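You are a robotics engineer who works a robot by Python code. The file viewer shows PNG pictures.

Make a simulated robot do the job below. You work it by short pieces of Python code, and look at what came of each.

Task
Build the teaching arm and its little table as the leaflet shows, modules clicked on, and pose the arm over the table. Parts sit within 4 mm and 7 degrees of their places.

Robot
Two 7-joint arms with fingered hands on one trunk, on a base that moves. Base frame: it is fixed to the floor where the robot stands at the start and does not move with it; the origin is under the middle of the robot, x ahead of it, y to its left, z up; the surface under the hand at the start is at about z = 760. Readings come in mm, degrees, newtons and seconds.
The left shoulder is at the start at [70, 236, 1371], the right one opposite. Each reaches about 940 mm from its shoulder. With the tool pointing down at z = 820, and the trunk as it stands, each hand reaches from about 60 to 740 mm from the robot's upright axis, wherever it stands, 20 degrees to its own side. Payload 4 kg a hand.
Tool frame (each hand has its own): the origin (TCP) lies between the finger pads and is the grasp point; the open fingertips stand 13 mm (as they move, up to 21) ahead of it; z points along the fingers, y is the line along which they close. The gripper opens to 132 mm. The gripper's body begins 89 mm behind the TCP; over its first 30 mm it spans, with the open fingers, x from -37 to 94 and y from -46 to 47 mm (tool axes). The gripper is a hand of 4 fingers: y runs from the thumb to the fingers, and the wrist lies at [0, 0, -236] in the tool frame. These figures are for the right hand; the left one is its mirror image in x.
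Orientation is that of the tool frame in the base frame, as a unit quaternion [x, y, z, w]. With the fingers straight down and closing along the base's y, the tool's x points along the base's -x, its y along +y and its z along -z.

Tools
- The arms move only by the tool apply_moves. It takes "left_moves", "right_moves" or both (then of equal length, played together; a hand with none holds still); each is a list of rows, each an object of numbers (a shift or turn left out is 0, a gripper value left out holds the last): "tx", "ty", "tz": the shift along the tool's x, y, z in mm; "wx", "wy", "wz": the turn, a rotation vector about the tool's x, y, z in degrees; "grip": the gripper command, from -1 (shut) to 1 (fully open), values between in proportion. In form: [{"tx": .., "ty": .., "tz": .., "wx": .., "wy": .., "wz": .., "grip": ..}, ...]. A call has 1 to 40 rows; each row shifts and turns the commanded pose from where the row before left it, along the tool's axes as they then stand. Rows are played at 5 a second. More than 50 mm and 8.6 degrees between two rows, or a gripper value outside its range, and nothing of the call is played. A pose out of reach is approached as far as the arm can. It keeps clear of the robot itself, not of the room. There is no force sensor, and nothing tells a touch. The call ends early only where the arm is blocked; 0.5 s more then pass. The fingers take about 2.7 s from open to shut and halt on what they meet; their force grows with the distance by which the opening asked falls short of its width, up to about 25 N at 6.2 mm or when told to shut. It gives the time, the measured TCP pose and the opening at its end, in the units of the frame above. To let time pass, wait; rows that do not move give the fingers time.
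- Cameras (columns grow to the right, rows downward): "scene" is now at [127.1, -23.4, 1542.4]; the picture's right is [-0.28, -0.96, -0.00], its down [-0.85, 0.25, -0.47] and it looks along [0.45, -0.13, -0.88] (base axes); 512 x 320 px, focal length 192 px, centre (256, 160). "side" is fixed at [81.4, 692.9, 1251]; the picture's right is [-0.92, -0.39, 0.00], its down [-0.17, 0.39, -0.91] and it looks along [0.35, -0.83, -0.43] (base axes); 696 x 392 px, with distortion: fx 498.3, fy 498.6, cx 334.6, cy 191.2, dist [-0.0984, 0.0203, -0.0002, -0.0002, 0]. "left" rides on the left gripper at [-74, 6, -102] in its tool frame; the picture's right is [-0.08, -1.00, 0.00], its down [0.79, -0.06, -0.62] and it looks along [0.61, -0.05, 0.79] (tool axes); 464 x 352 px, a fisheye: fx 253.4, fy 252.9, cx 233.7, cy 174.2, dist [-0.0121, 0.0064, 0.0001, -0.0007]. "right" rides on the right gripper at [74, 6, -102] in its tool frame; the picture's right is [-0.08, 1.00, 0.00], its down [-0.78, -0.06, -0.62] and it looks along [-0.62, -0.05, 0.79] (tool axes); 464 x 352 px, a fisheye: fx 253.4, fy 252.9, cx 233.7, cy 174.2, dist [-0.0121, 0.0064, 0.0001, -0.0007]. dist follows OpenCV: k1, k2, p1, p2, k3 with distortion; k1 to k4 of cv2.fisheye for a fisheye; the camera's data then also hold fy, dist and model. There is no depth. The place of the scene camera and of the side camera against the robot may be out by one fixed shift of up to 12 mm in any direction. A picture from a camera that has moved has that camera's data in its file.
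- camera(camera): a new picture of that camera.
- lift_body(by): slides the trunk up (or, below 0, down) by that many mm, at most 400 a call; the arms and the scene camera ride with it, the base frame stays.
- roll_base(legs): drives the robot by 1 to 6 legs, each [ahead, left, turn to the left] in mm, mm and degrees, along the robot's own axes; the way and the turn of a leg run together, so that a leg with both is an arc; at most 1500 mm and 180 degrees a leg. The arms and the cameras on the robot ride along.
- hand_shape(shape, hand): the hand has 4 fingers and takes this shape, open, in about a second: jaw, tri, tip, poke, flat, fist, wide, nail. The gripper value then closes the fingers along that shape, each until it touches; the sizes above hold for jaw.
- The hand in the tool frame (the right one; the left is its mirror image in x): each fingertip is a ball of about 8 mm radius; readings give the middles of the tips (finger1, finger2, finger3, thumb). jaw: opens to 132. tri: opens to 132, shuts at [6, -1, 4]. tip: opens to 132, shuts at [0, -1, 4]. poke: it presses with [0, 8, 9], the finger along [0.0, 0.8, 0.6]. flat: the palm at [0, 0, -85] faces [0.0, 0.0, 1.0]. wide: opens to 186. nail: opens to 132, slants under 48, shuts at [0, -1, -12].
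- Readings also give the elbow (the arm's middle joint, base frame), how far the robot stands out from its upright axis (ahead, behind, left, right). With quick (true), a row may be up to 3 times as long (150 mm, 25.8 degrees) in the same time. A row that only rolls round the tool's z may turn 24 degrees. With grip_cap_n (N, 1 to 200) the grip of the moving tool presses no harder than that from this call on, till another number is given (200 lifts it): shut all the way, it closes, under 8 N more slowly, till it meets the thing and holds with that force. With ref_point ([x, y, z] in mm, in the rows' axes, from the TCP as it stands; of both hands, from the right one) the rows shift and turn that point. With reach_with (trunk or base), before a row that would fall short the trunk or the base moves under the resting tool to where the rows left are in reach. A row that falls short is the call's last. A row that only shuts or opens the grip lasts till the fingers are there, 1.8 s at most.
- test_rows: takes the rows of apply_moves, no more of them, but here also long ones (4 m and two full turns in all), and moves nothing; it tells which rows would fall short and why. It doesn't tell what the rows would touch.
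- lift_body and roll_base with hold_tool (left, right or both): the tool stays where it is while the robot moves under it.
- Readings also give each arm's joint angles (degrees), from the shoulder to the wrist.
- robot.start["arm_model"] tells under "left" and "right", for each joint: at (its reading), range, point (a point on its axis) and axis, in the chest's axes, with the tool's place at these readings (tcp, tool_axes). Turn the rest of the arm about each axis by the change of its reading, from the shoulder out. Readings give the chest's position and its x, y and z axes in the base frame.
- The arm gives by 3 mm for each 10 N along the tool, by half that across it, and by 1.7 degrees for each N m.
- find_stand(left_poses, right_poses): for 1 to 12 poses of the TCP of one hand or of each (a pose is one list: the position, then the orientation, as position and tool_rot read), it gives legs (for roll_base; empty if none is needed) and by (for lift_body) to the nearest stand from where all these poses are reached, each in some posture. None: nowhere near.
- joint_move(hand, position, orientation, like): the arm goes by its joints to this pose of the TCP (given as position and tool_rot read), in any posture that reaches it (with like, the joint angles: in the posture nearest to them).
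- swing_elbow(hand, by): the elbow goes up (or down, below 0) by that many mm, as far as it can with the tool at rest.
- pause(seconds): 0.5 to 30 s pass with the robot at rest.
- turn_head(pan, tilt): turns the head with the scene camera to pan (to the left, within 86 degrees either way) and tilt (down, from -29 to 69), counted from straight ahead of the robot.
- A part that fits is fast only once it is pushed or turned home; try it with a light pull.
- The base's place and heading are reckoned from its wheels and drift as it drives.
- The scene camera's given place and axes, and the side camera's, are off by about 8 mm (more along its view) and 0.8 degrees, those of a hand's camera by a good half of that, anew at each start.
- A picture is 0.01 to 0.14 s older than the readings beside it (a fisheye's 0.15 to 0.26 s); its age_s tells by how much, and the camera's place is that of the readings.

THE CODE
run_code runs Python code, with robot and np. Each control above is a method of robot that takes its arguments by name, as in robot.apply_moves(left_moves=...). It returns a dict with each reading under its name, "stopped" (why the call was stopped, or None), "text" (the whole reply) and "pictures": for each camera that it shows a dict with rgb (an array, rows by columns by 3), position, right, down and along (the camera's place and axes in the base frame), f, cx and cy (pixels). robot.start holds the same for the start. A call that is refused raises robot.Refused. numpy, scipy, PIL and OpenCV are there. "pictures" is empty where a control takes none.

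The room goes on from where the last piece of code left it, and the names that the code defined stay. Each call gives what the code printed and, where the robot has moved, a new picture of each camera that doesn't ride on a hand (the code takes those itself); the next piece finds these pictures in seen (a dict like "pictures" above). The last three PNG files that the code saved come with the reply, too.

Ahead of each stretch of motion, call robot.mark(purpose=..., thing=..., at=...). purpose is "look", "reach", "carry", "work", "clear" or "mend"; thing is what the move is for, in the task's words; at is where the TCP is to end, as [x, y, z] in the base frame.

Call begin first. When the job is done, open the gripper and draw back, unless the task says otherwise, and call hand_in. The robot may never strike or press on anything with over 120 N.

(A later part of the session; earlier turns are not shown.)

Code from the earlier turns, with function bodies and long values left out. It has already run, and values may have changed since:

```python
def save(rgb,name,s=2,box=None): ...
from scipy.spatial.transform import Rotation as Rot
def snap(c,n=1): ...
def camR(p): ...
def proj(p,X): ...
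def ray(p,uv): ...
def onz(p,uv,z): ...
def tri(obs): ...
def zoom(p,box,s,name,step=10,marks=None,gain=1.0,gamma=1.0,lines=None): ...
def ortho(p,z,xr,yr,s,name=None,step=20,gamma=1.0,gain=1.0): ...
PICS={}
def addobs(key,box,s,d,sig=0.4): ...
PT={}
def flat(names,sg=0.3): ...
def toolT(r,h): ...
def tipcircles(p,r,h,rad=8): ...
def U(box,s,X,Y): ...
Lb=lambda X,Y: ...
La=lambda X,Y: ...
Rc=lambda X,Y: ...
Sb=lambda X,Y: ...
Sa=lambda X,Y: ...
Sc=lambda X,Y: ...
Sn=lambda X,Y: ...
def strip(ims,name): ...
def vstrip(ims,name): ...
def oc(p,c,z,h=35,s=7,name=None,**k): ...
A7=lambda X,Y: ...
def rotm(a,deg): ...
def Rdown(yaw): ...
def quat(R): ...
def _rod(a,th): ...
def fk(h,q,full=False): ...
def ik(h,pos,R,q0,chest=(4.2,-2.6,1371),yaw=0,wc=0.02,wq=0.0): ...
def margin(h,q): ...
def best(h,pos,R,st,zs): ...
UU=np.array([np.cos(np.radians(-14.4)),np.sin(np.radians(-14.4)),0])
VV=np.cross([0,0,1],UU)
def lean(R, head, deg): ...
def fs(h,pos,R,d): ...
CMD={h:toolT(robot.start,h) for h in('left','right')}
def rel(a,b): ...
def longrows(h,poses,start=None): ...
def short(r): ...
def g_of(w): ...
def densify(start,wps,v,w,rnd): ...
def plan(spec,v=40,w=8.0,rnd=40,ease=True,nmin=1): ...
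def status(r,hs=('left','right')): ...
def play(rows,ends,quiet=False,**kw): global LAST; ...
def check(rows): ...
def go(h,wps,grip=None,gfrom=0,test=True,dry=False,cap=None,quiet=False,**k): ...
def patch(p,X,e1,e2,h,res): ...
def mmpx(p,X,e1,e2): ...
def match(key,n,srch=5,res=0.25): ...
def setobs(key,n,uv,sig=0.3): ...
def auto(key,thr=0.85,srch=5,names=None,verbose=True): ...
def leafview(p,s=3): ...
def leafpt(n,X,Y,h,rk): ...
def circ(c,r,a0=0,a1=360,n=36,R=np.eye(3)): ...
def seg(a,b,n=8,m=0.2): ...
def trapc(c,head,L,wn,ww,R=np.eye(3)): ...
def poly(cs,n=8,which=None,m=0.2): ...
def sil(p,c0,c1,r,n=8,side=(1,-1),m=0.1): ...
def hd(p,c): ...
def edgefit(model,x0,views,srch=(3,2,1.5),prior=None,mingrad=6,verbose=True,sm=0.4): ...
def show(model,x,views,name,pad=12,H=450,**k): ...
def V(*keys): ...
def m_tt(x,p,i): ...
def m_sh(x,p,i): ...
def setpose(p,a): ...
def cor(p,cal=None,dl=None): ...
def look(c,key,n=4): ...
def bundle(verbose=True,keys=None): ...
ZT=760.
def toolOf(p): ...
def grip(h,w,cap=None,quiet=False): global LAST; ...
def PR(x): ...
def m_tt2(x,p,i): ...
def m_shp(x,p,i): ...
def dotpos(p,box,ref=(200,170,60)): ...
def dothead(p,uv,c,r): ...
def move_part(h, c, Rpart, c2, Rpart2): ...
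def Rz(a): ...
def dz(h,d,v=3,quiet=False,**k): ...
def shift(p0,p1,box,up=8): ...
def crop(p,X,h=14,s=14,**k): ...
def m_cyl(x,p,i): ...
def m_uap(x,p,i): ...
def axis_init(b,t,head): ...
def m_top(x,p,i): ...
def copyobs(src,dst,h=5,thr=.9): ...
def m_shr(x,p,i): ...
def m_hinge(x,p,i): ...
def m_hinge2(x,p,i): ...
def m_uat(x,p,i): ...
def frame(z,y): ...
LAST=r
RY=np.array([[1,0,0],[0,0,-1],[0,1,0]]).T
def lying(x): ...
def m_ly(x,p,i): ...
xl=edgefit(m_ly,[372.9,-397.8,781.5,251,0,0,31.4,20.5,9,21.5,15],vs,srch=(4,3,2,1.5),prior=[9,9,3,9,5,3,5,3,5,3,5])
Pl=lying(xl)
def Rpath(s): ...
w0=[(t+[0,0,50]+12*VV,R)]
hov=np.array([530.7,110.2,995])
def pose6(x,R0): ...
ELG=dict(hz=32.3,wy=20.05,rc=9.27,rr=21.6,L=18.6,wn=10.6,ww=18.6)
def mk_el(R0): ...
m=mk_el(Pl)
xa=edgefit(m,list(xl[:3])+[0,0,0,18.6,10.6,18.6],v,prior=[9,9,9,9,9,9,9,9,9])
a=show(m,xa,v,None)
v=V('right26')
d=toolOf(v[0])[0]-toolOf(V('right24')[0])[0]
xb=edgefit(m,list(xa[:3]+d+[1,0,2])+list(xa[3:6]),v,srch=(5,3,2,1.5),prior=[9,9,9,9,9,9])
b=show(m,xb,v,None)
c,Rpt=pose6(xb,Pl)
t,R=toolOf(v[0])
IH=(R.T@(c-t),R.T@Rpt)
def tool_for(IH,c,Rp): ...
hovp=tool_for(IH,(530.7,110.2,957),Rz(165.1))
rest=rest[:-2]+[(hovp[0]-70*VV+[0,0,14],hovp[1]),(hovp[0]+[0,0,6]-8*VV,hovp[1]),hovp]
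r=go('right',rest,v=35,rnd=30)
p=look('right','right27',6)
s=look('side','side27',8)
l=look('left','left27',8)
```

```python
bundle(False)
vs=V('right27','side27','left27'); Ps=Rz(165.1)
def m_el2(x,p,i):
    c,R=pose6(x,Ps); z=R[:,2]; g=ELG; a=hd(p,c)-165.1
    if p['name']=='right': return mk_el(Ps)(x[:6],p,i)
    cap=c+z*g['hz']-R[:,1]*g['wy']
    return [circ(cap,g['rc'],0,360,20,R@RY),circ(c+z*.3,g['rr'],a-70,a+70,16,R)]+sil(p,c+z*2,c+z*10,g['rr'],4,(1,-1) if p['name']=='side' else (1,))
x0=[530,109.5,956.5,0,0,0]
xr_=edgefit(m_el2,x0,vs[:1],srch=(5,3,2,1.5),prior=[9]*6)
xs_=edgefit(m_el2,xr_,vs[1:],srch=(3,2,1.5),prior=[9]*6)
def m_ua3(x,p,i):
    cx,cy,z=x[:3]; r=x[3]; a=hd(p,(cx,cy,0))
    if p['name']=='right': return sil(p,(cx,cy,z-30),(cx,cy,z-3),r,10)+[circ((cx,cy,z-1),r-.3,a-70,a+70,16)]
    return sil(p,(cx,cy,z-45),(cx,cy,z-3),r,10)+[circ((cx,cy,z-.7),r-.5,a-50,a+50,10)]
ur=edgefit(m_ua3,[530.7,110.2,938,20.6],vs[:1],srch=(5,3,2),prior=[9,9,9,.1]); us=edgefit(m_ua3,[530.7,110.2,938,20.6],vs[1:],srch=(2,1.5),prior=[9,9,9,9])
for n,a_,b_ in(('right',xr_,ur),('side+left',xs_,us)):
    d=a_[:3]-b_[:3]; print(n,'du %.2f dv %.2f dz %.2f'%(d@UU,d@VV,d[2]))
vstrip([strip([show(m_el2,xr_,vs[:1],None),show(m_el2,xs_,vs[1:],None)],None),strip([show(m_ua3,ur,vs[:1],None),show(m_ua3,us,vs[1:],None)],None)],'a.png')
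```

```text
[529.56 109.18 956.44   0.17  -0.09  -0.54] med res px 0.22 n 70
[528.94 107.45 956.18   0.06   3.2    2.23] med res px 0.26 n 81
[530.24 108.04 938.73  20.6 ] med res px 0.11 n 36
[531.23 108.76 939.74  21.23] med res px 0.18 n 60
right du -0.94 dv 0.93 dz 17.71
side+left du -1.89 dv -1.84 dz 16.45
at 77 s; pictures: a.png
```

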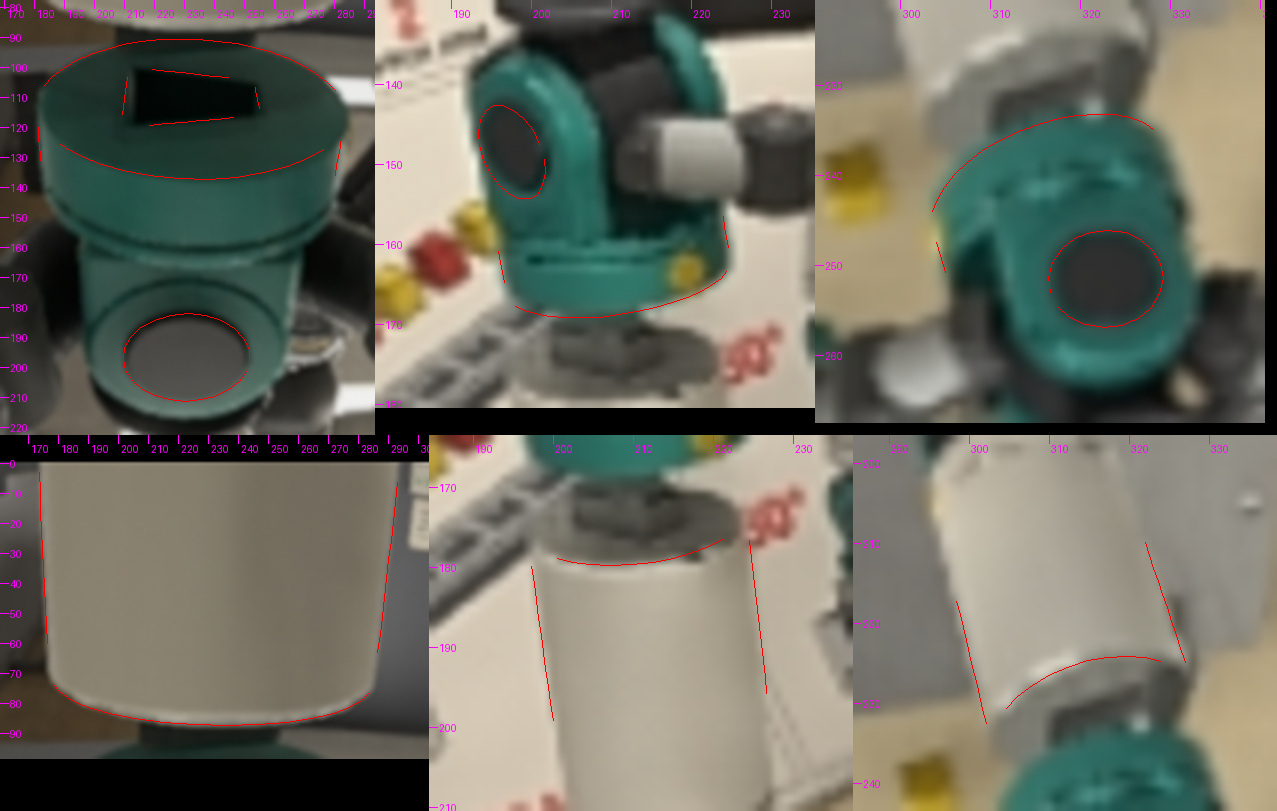

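```python
c=np.array([530.7,110.2,956.3])-1.1*UU-2.0*VV
w1=move_part('right',c,Rz(164.6),(530.7,110.2,948.7),Rz(165.1))
r=go('right',[w1],v=4,rnd=0)
p=look('right','right28',6); s=look('side','side28',8); l=look('left','left28',8); copyobs('left14','left28'); bundle(False)
vs=V('right28','side28','left28')
x0=[530.7,110.2,948.7,0,0,0]
xr_=edgefit(m_el2,x0,vs[:1],srch=(5,3,2,1.5),prior=[9]*6)
xs_=edgefit(m_el2,xr_,vs[1:],srch=(3,2,1.5),prior=[9,9,9,.1,.1,.1])
ur=edgefit(m_ua3,[530.7,110.2,938,21],vs[:1],srch=(5,3,2),prior=[9,9,9,.1])
for n,a_,b_ in(('right',xr_,ur),('side+left',xs_,us)):
    d=a_[:3]-b_[:3]; print(n,'du %.2f dv %.2f dz %.2f'%(d@UU,d@VV,d[2]))
def axis_line(p,c,z0,z1): return proj(p,[[c[0],c[1],z] for z in np.linspace(z0,z1,8)])
def guides(p,c,r,z0,z1): return [proj(p,a) for a,b in sil(p,(c[0],c[1],z0),(c[0],c[1],z1),r,10,m=0)]
strip([zoom(p,(160,40,310,200),5,None,gamma=.7),zoom(s,(185,135,235,205),12,None,gamma=.9,lines=guides(s,us,24,900,990))],'a.png')
```

```text
right pos [529.9 110.  980.9] err [-1.92 -0.03  0.06] [ 0.29 -0.19 -0.08] w 24.4 q [  62.   32. -112.   91.   32.   20.  -32.]
t 77.9 chest [5.3, -0.3, 1300.3] stopped None
[530.04 111.01 948.77  -0.41   2.07  -2.64] med res px 0.17 n 68
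[531.28 107.67 948.    -0.41   2.06  -2.64] med res px 0.37 n 68
[530.76 111.55 938.55  21.  ] med res px 0.09 n 24
right du -0.56 dv -0.70 dz 10.22
side+left du 0.32 dv -1.04 dz 8.26
at 78 s; pictures: scene, side, a.png
```

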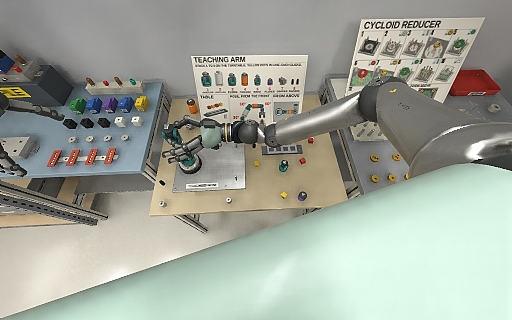

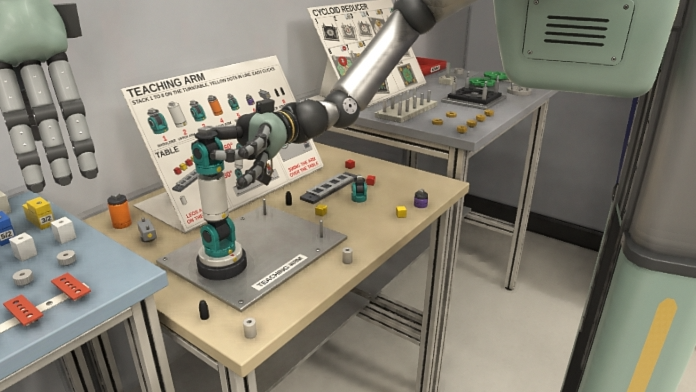

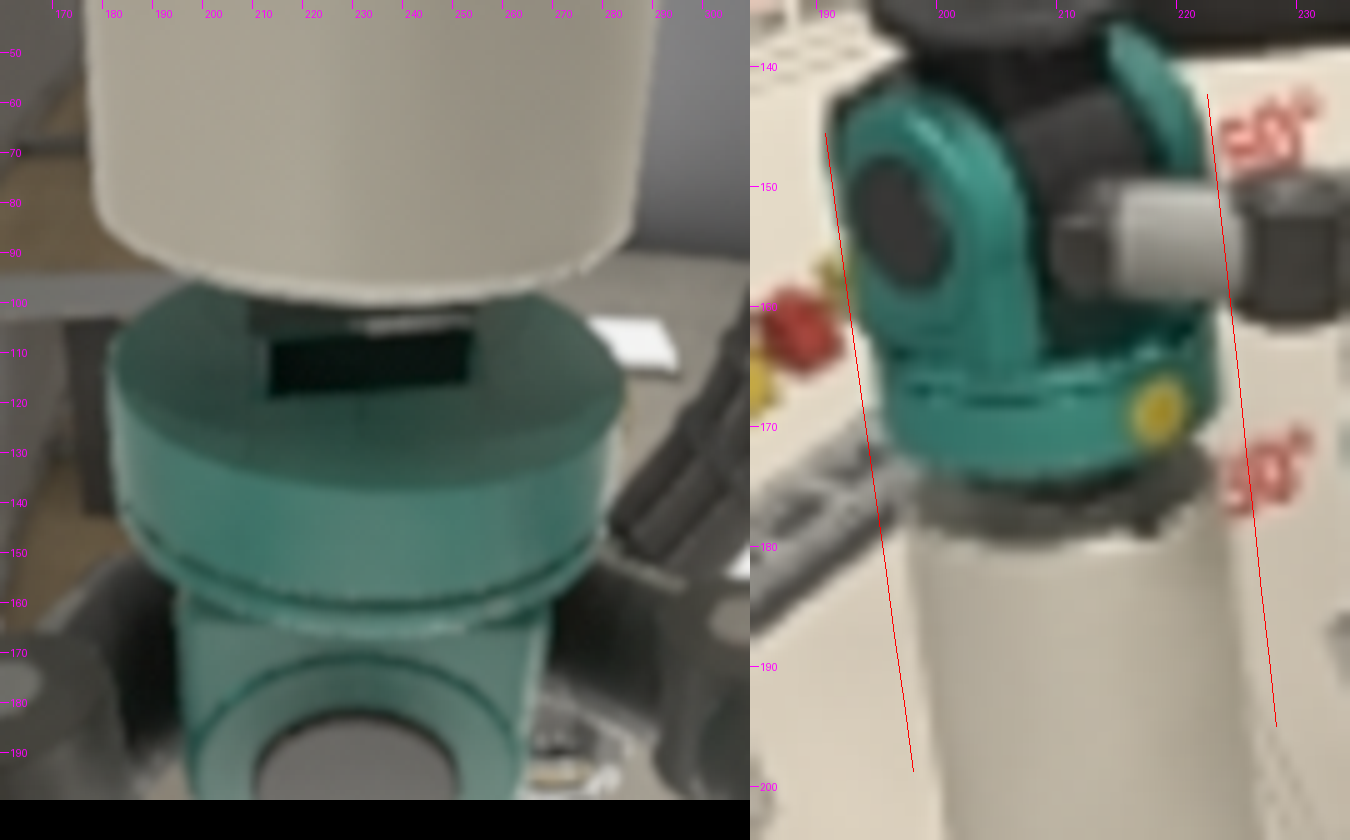

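```python
t,R=CMD['right']; d=0.35*UU+0.6*VV
r=go('right',[(t+d+[0,0,-1.5],R),(t+d+[0,0,-8.3],R)],v=3,rnd=0,ease=False)
p=look('right','right29',6); s=look('side','side29',8)
print(shift(PICS['right28'],PICS['right29'],(195,140,270,200)),shift(PICS['side28'],PICS['side29'],(195,150,222,172)))
strip([zoom(p,(160,40,310,200),5,None,gamma=.7),zoom(s,(185,135,235,205),12,None,gamma=.9,lines=guides(s,us,24,900,990))],'a.png')
```

```text
right pos [531.3 108.9 972.2] err [-1.01 -1.63 -0.34] [ 0.22 -0.24 -0.02] w 24.4 q [  61.   31. -112.   90.   32.   20.  -32.]
t 78.8 chest [5.3, -0.5, 1300.3] stopped None
(array([0. , 1.5]), 0.939) (array([0.38, 4.  ]), 0.903)
at 79 s; pictures: scene, side, a.png
```

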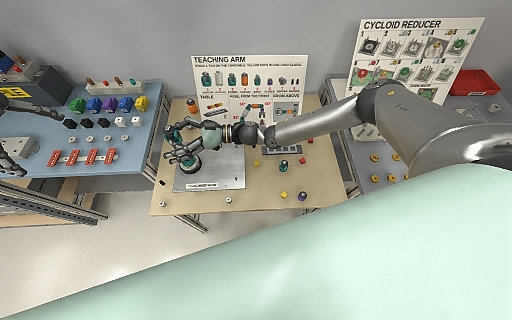

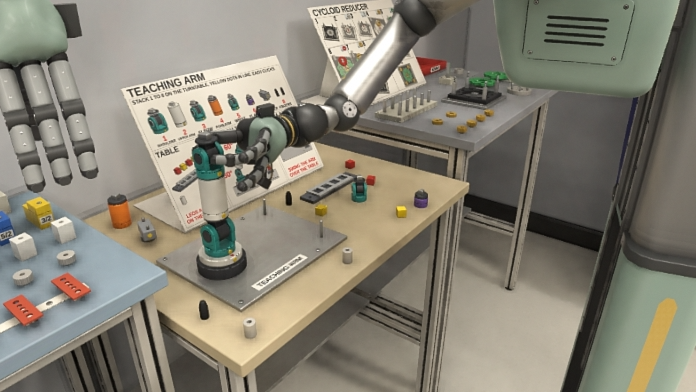

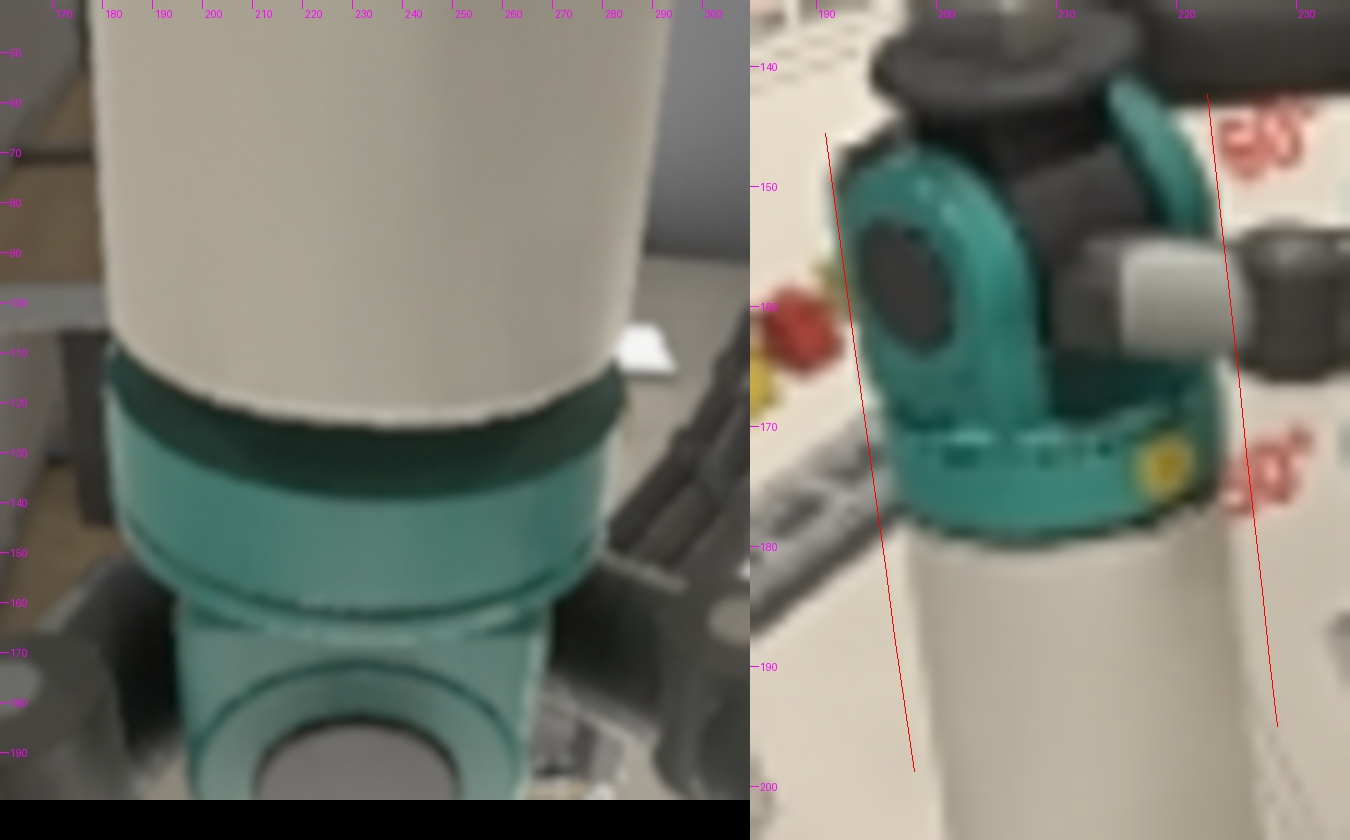

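```python
t,R=CMD['right']
robot.mark(purpose='work',thing='press the elbow home',at=[float(t[0]),float(t[1]),float(t[2]-6.5)])
r=dz('right',-6.5,v=2.2)
p=look('right','right30',6); s=look('side','side30',8)
print(shift(PICS['right29'],PICS['right30'],(195,145,270,200)),shift(PICS['side29'],PICS['side30'],(195,155,222,176)))
strip([zoom(p,(160,40,310,200),5,None,gamma=.7),zoom(s,(185,135,235,205),12,None,gamma=.9,lines=guides(s,us,24,900,990))],'a.png')
```

```text
right pos [530.6 109.3 970.1] err [-1.71 -1.23  4.06] [ 0.49 -0.44 -0.07] w 24.4 q [  61.   31. -112.   89.   33.   21.  -32.]
t 79.5 chest [4.7, 0.1, 1299.9] stopped None
(array([0.  , 0.38]), 0.982) (array([0.25, 1.62]), 0.958)
at 80 s; pictures: scene, side, a.png
```

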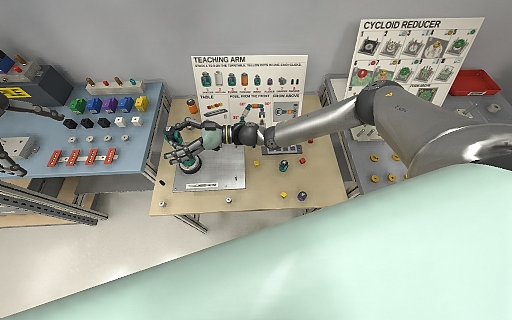

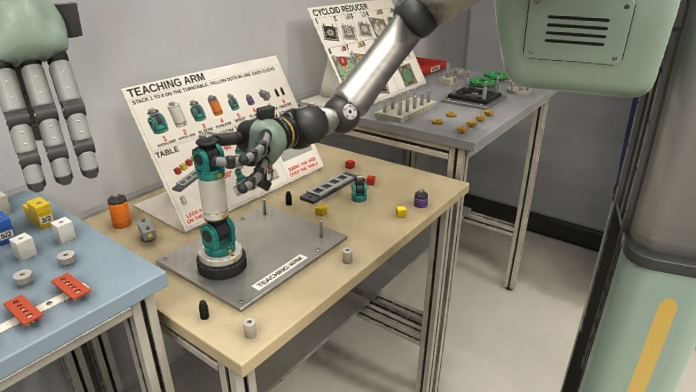

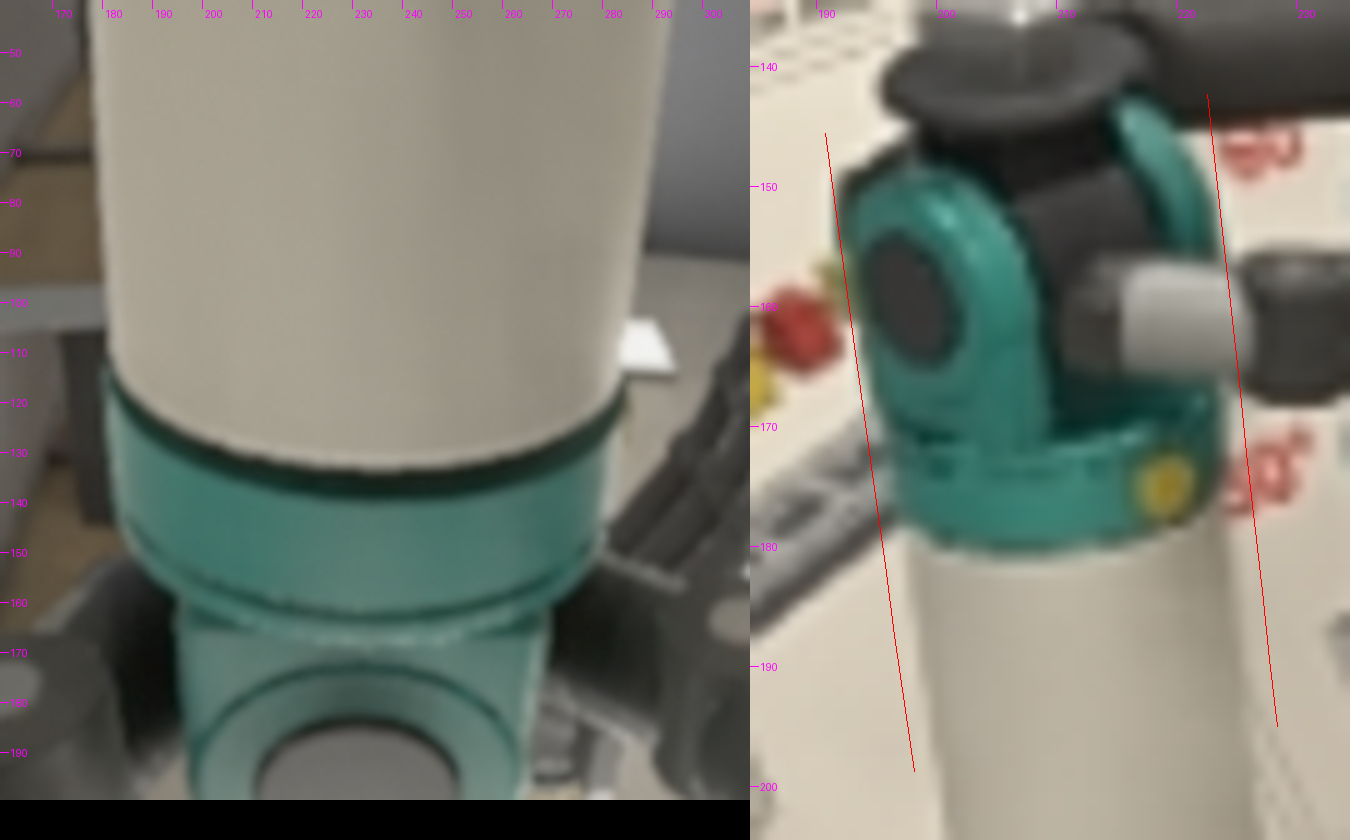

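```python
t,R=CMD['right']
robot.mark(purpose='work',thing='light pull on the elbow',at=[float(t[0]),float(t[1]),float(t[2]+6.2)])
r=dz('right',6.2,v=3.2)
p=look('right','right31',6); s=look('side','side31',8)
print(shift(PICS['right30'],PICS['right31'],(195,145,270,200)),shift(PICS['right30'],PICS['right31'],(200,122,265,137)),shift(PICS['side30'],PICS['side31'],(195,164,222,181)))
strip([zoom(PICS['right30'],(160,80,310,200),5,None,gamma=.7),zoom(p,(160,80,310,200),5,None,gamma=.7)],'a.png')
```

```text
right pos [530.5 108.9 969.4] err [-1.81 -1.63 -2.84] [ 0.01 -0.09 -0.14] w 24.4 q [  61.   31. -112.   90.   32.   20.  -32.]
t 80.3 chest [4.3, 0.2, 1300.6] stopped None
(array([-0.12, -1.12]), 0.969) (array([0.12, 0.75]), 0.984) (array([0., 0.]), 0.986)
at 80 s; pictures: scene, side, a.png
```

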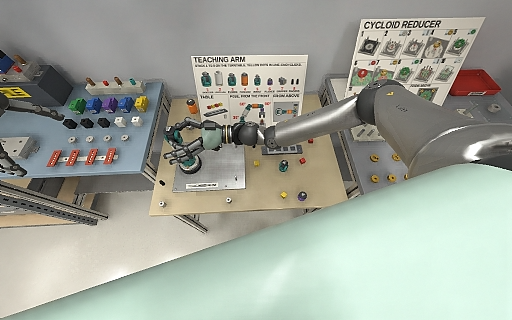

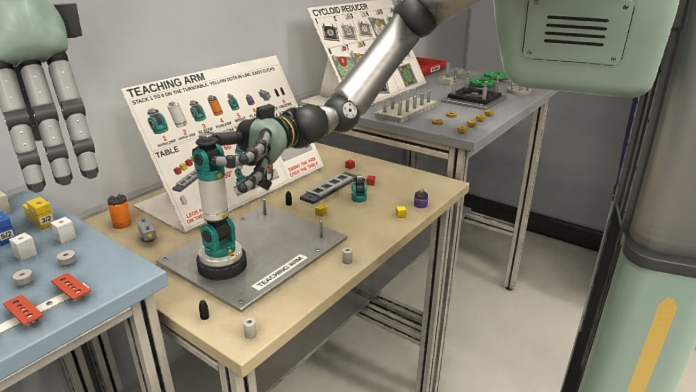

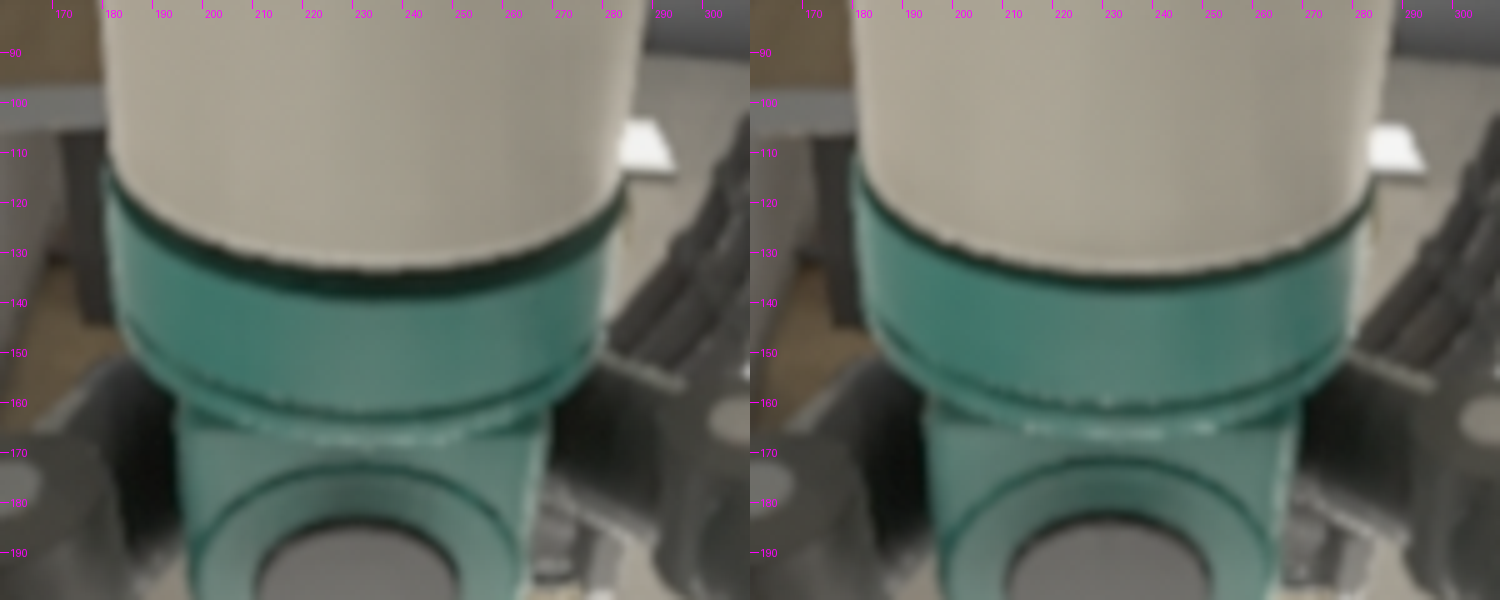

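```python
def m_fo(x,p,i):
    cx,cy,zd,r,zo=x[:5]; a=hd(p,(cx,cy,0))
    return sil(p,(cx,cy,ZT+12),(cx,cy,zo-4),r,8)+[circ((cx,cy,ZT+.5),r,a-60,a+60,10),circ((cx,cy,zo),r,a-50,a+50,8)]
vs=V('side18','left18','right4','right21')[:3]
xf=edgefit(m_fo,[814,55,820,17.5,814],vs,srch=(4,3,2,1.5),prior=[9,9,1,9,9]); a=show(m_fo,xf,vs,None,H=350)
def pegview(c,h,z0,z1,p,L=13,wn=7.5,ww=13):
    A=trapc((c[0],c[1],z1),h,L,wn,ww); B=trapc((c[0],c[1],z0),h,L,wn,ww)
    return [proj(p,A+A[:1])]+[proj(p,[a_,b_]) for a_,b_ in zip(A,B)]
rows_=[a]
for h in(None,265,10):
    rows_.append(strip([crop(p,(xf[0],xf[1],824),11,16,lines=pegview(xf,h,820,827,p) if h else None,gamma=.8) for p in vs],None))
vstrip(rows_,'a.png')
p=cor(PICS['right8']); l=cor(PICS['left1'])
strip([ortho(p,200,(-350,450),(-450,450),1,step=50,gamma=.7),ortho(l,200,(-350,450),(-450,450),1,step=50,gamma=.7)],'b.png')
```

```text
[816.04  53.44 820.    18.4  813.89] med res px 0.19 n 100
at 80 s; pictures: a.png, b.png
```

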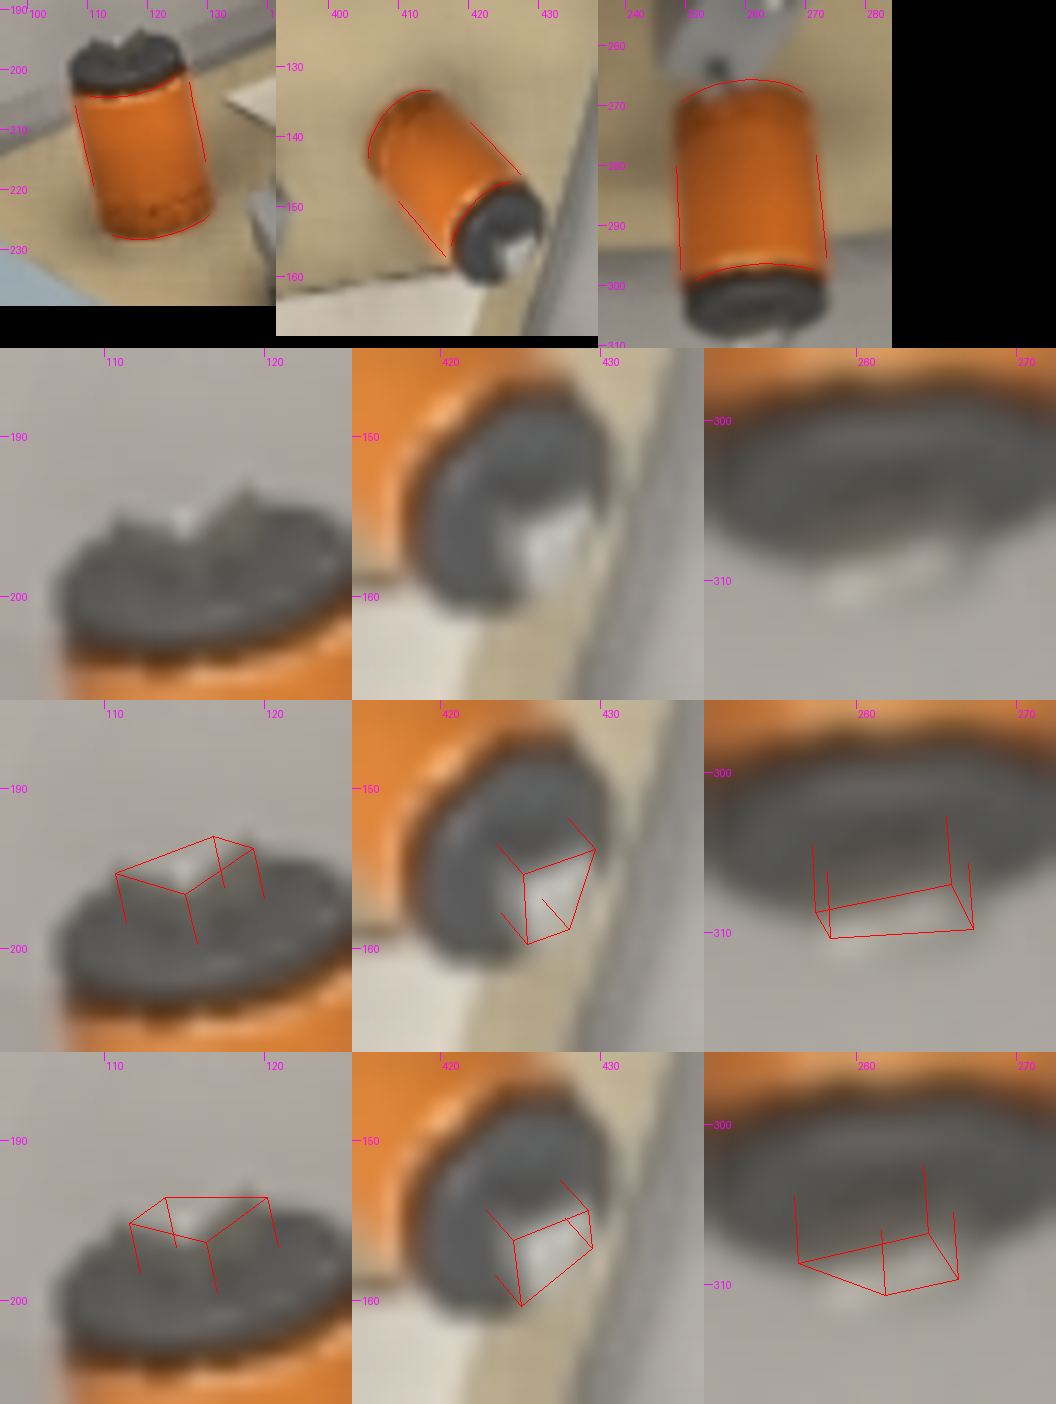

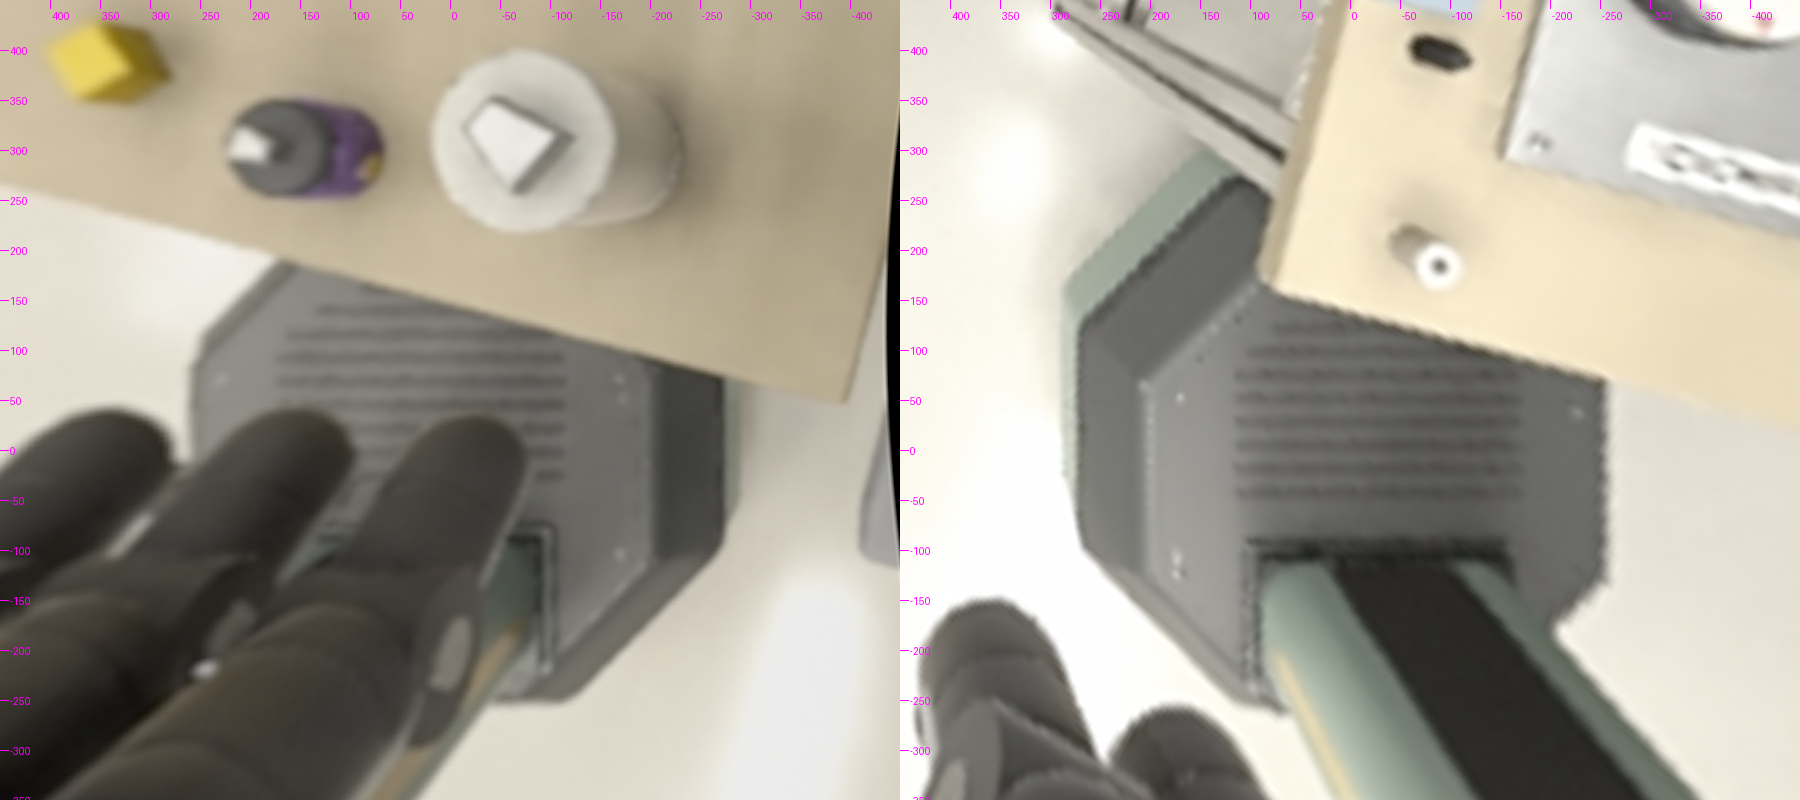

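```python
robot.mark(purpose='clear',thing='elbow module',at=[340,-215,950])
t,R=CMD['right']
r=grip('right',56,quiet=True)
wps=[(t-75*VV+[0,0,-2],R),((440,-90,975),lean(Rdown(95),75.5,50)),((340,-215,955),Rdown(120))]
r=go('right',wps,v=40,rnd=25)
s=look('side','side32',8); p=look('right','right32',4); auto('right32'); l=look('left','left32',6); copyobs('left14','left32')
zoom(s,(170,110,260,290),5,'a.png',lines=guides(s,(530.7,110.2),27,800,1010))
zoom(s,(360,80,450,135),9,'b.png')
print('pin block',shift(PICS['side0'],s,(374,98,402,122)),shift(PICS['side0'],s,(404,88,436,112)))
```

```text
right pos [ 337.7 -215.   953.2] err [-2.3  0.  -1.8] [ 0.38 -0.49 -0.16] w 55.4 q [ 112.   48. -124.  142.  -67.   -6.  -31.]
t 86.5 chest [3.6, 1.4, 1300.4] stopped None
right32 k1(0.98 1.2,2.3) hL(0.97 1.6,2.5) legM(0.93 2.1,2.5)
pin block (array([0.25, 0.  ]), 0.899) (array([-0.12,  0.38]), 0.211)
at 87 s; pictures: scene, side, a.png, b.png
```

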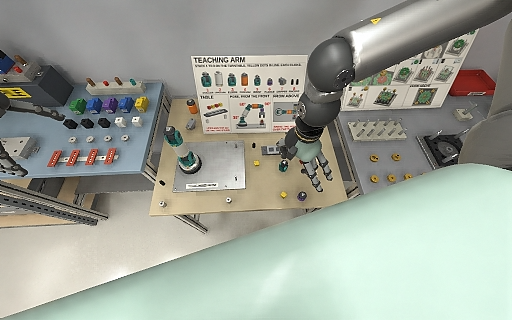

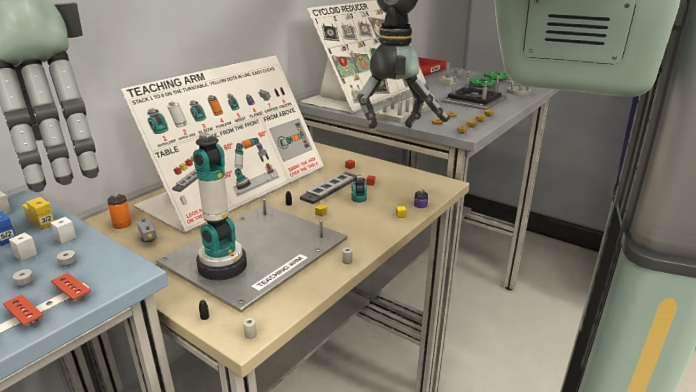

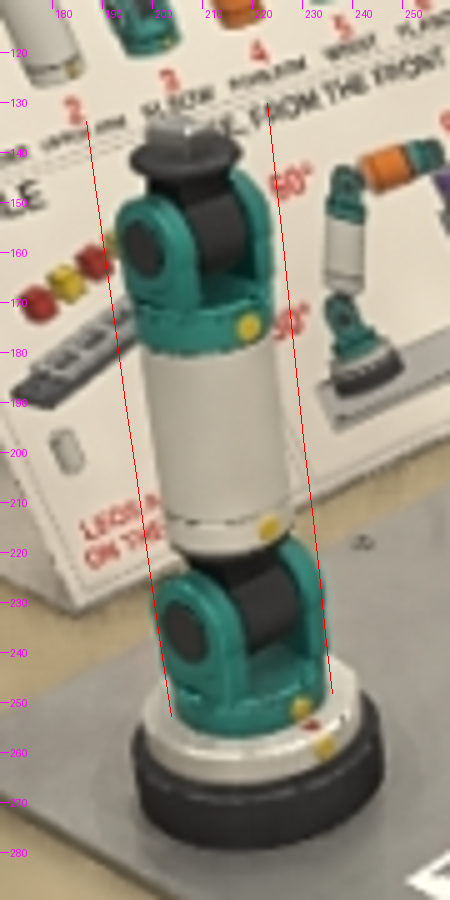

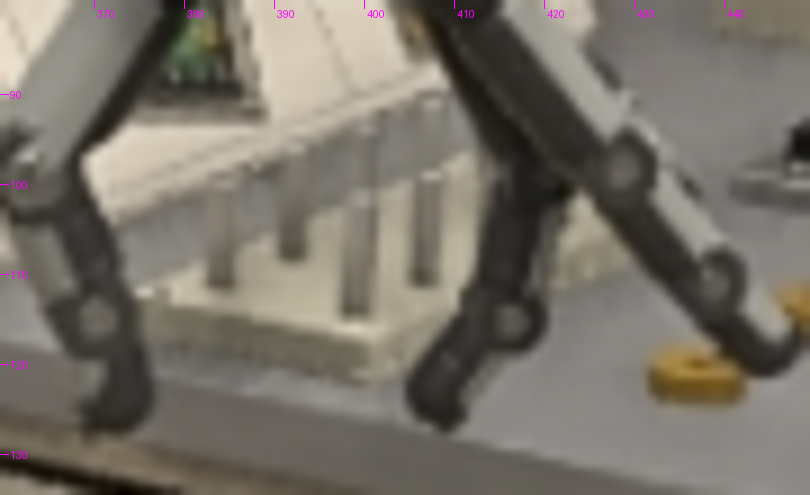

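```python
sc=look('scene','scene32',6); s=cor(PICS['side32'])
X,e=tri([(s,U((115,50),7,42,272)),(sc,np.array([192.6,56.3]))]); print('TL',X,e,X@UU,X@VV)
p=cor(PICS['right4'])
for q_ in[(660,884),(950,864)]:
    X=onz(p,U((0,0),3,*q_),760); print('back edge',X@UU)
l=cor(PICS['left32'])
for q_ in[(800,405),(1390,340)]:
    X=onz(l,U((0,0),3,*q_),852); print('blue edge',X@UU,X@VV)
FO=np.array([816.,53.4,809.5])
Rf=lean(Rdown(75.6),255.6,10)
for dx,dzz in((140,60),(140,30),(150,80)):
    d=np.array([dx,0,-dzz])
    ps=[(np.array((760,180,980))-d,Rf),(FO-Rf[:,2]*90-d,Rf),(FO-d,Rf),(FO+[0,0,80]+20*VV-d,Rf),(np.array((680,170,1080))-d,Rdown(25)),(np.array((530.7,110.2,1080))-d,lean(Rdown(-30),150,10)),(np.array((530.7,110.2,1040))-d,lean(Rdown(-30),150,10))]
    print(dx,dzz,short(robot.test_rows(left_moves=longrows('left',ps)))[:300])
    ch=np.array(LAST['chest position'])+d
    for pp,RR in(ps[2],ps[-1]): print('   ',ik('left',pp+d,RR,[90,10,-115,50,-60,10,-80],ch)[0].round(0))
zoom(sc,(170,40,220,140),8,'a.png')
```

```text
TL [ 816.23  -12.68 1023.12] [array([1. , 1.1]), array([-0.4, -0.8])] 793.738418551067 190.70474097605685
back edge 860.3367271643887
back edge 867.3122444776893
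blue edge 431.86916586649187 376.86515909354125
blue edge 825.9214755980391 371.2862713112441
140 60 every row is in reach
    [  86.   -5. -128.   31.  -59.   37.  -58.]
    [ 132.   21. -120.  121.  -64.   37. -115.]
140 30 every row is in reach
    [  83.   -7. -134.   27.  -53.   41.  -54.]
    [ 128.   21. -120.  121.  -64.   32. -115.]
150 80 every row is in reach
    [  88.   -0. -120.   39.  -63.   30.  -58.]
    [ 135.   22. -119.  122.  -64.   40. -114.]
at 87 s; pictures: scene, side, a.png
```

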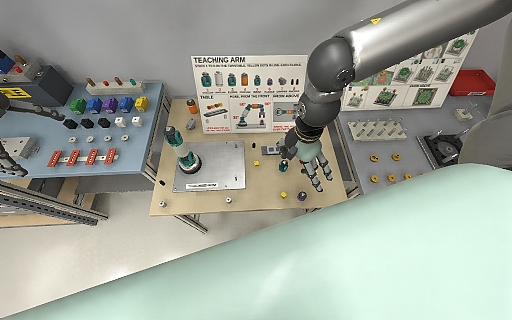

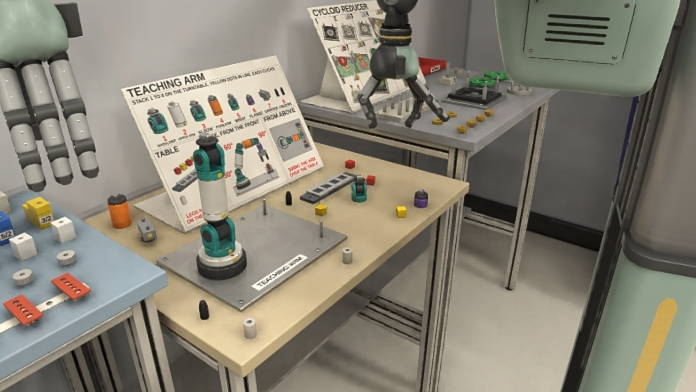

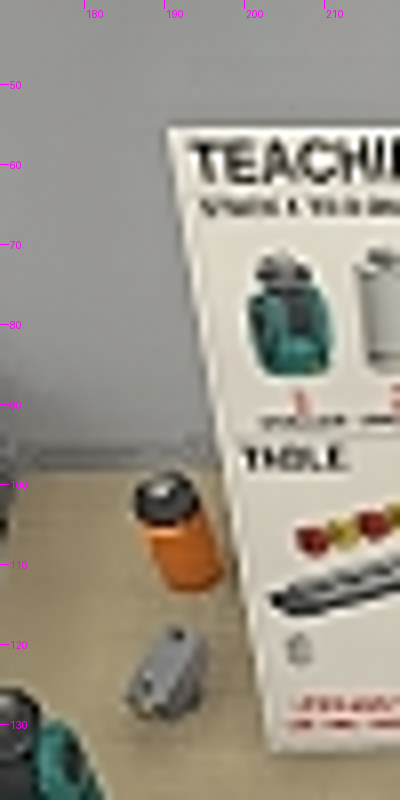

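```python
robot.mark(purpose='reach',thing='forearm module',at=FO.tolist())
r0=LAST
r=robot.roll_base(legs=[[140,0,0]]); LAST=r; print(r['robot x, y, heading'],r['stopped'])
r=robot.lift_body(by=-50); LAST=r
r=robot.hand_shape(shape='tip',hand='left'); LAST=r
for h in CMD: CMD[h]=(CMD[h][0]+np.array(r['robot x, y, heading'][:2]+[0])-np.array(r0['robot x, y, heading'][:2]+[0])+[0,0,-50],Rz(r['robot x, y, heading'][2]-r0['robot x, y, heading'][2])@CMD[h][1])
status(r); print(r['robot x, y, heading'])
p=look('right','right33',4); l=look('left','left33',6); sc=look('scene','scene33',6)
for k in('right33','left33','scene33'): auto(k,.85,10)
zoom(l,(0,0,464,352),3,'a.png',step=20,marks=proj(l,list(PT.values())))
zoom(p,(0,0,464,352),3,'b.png',step=20,marks=proj(p,list(PT.values())))
```

```text
[140.0, 3.9, -0.0] None
left pos [ 659.   383.4 1031. ] err [-4.1  1.3  1. ] [-0.31  0.08 -0.2 ] w 132.2 q [ 125.   56. -123.   99.  -84.   18.  -81.]
right pos [ 477.9 -215.6  902.3] err [-5.2 -2.7 -2.7] [ 0.38 -0.48 -0.46] w 55.4 q [ 111.   48. -124.  142.  -67.   -6.  -32.]
t 90.7 chest [144.3, 0.9, 1250.9] stopped None
[139.8, 4.0, -0.0]
right33 k1(0.97 1.3,0.9) k2(0.97 1.3,0.5) k3(0.97 1.1,0.4) hL(0.96 1.6,0.9) legM(0.88 1.9,1.6) Lgr(0.98 -0.1,1.9) Llg(0.97 0.7,2.1) Lcu(0.98 -0.3,2.0)
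left33 k1(0.90 -1.3,-2.8) k2(0.92 -1.3,-3.5) k3(0.92 -1.8,-4.4) k4(0.89 -1.3,-5.4) legL(0.93 0.3,0.9) Llg(0.94 -0.9,1.5) Lcu(0.95 0.0,1.5)
scene33 k1(0.96 0.3,0.1) k2(0.96 -0.2,0.2) hL(0.95 0.6,0.3) legL(0.97 0.0,1.7) Lgr(0.95 -0.5,0.8) Lfo(0.93 -0.4,0.3) Llg(0.85 -0.6,0.4) Lel(0.92 -0.3,-0.5) Lfa(0.91 -0.3,0.2) Lcu(0.91 -0.8,1.1)
at 91 s; pictures: scene, side, a.png, b.png
```

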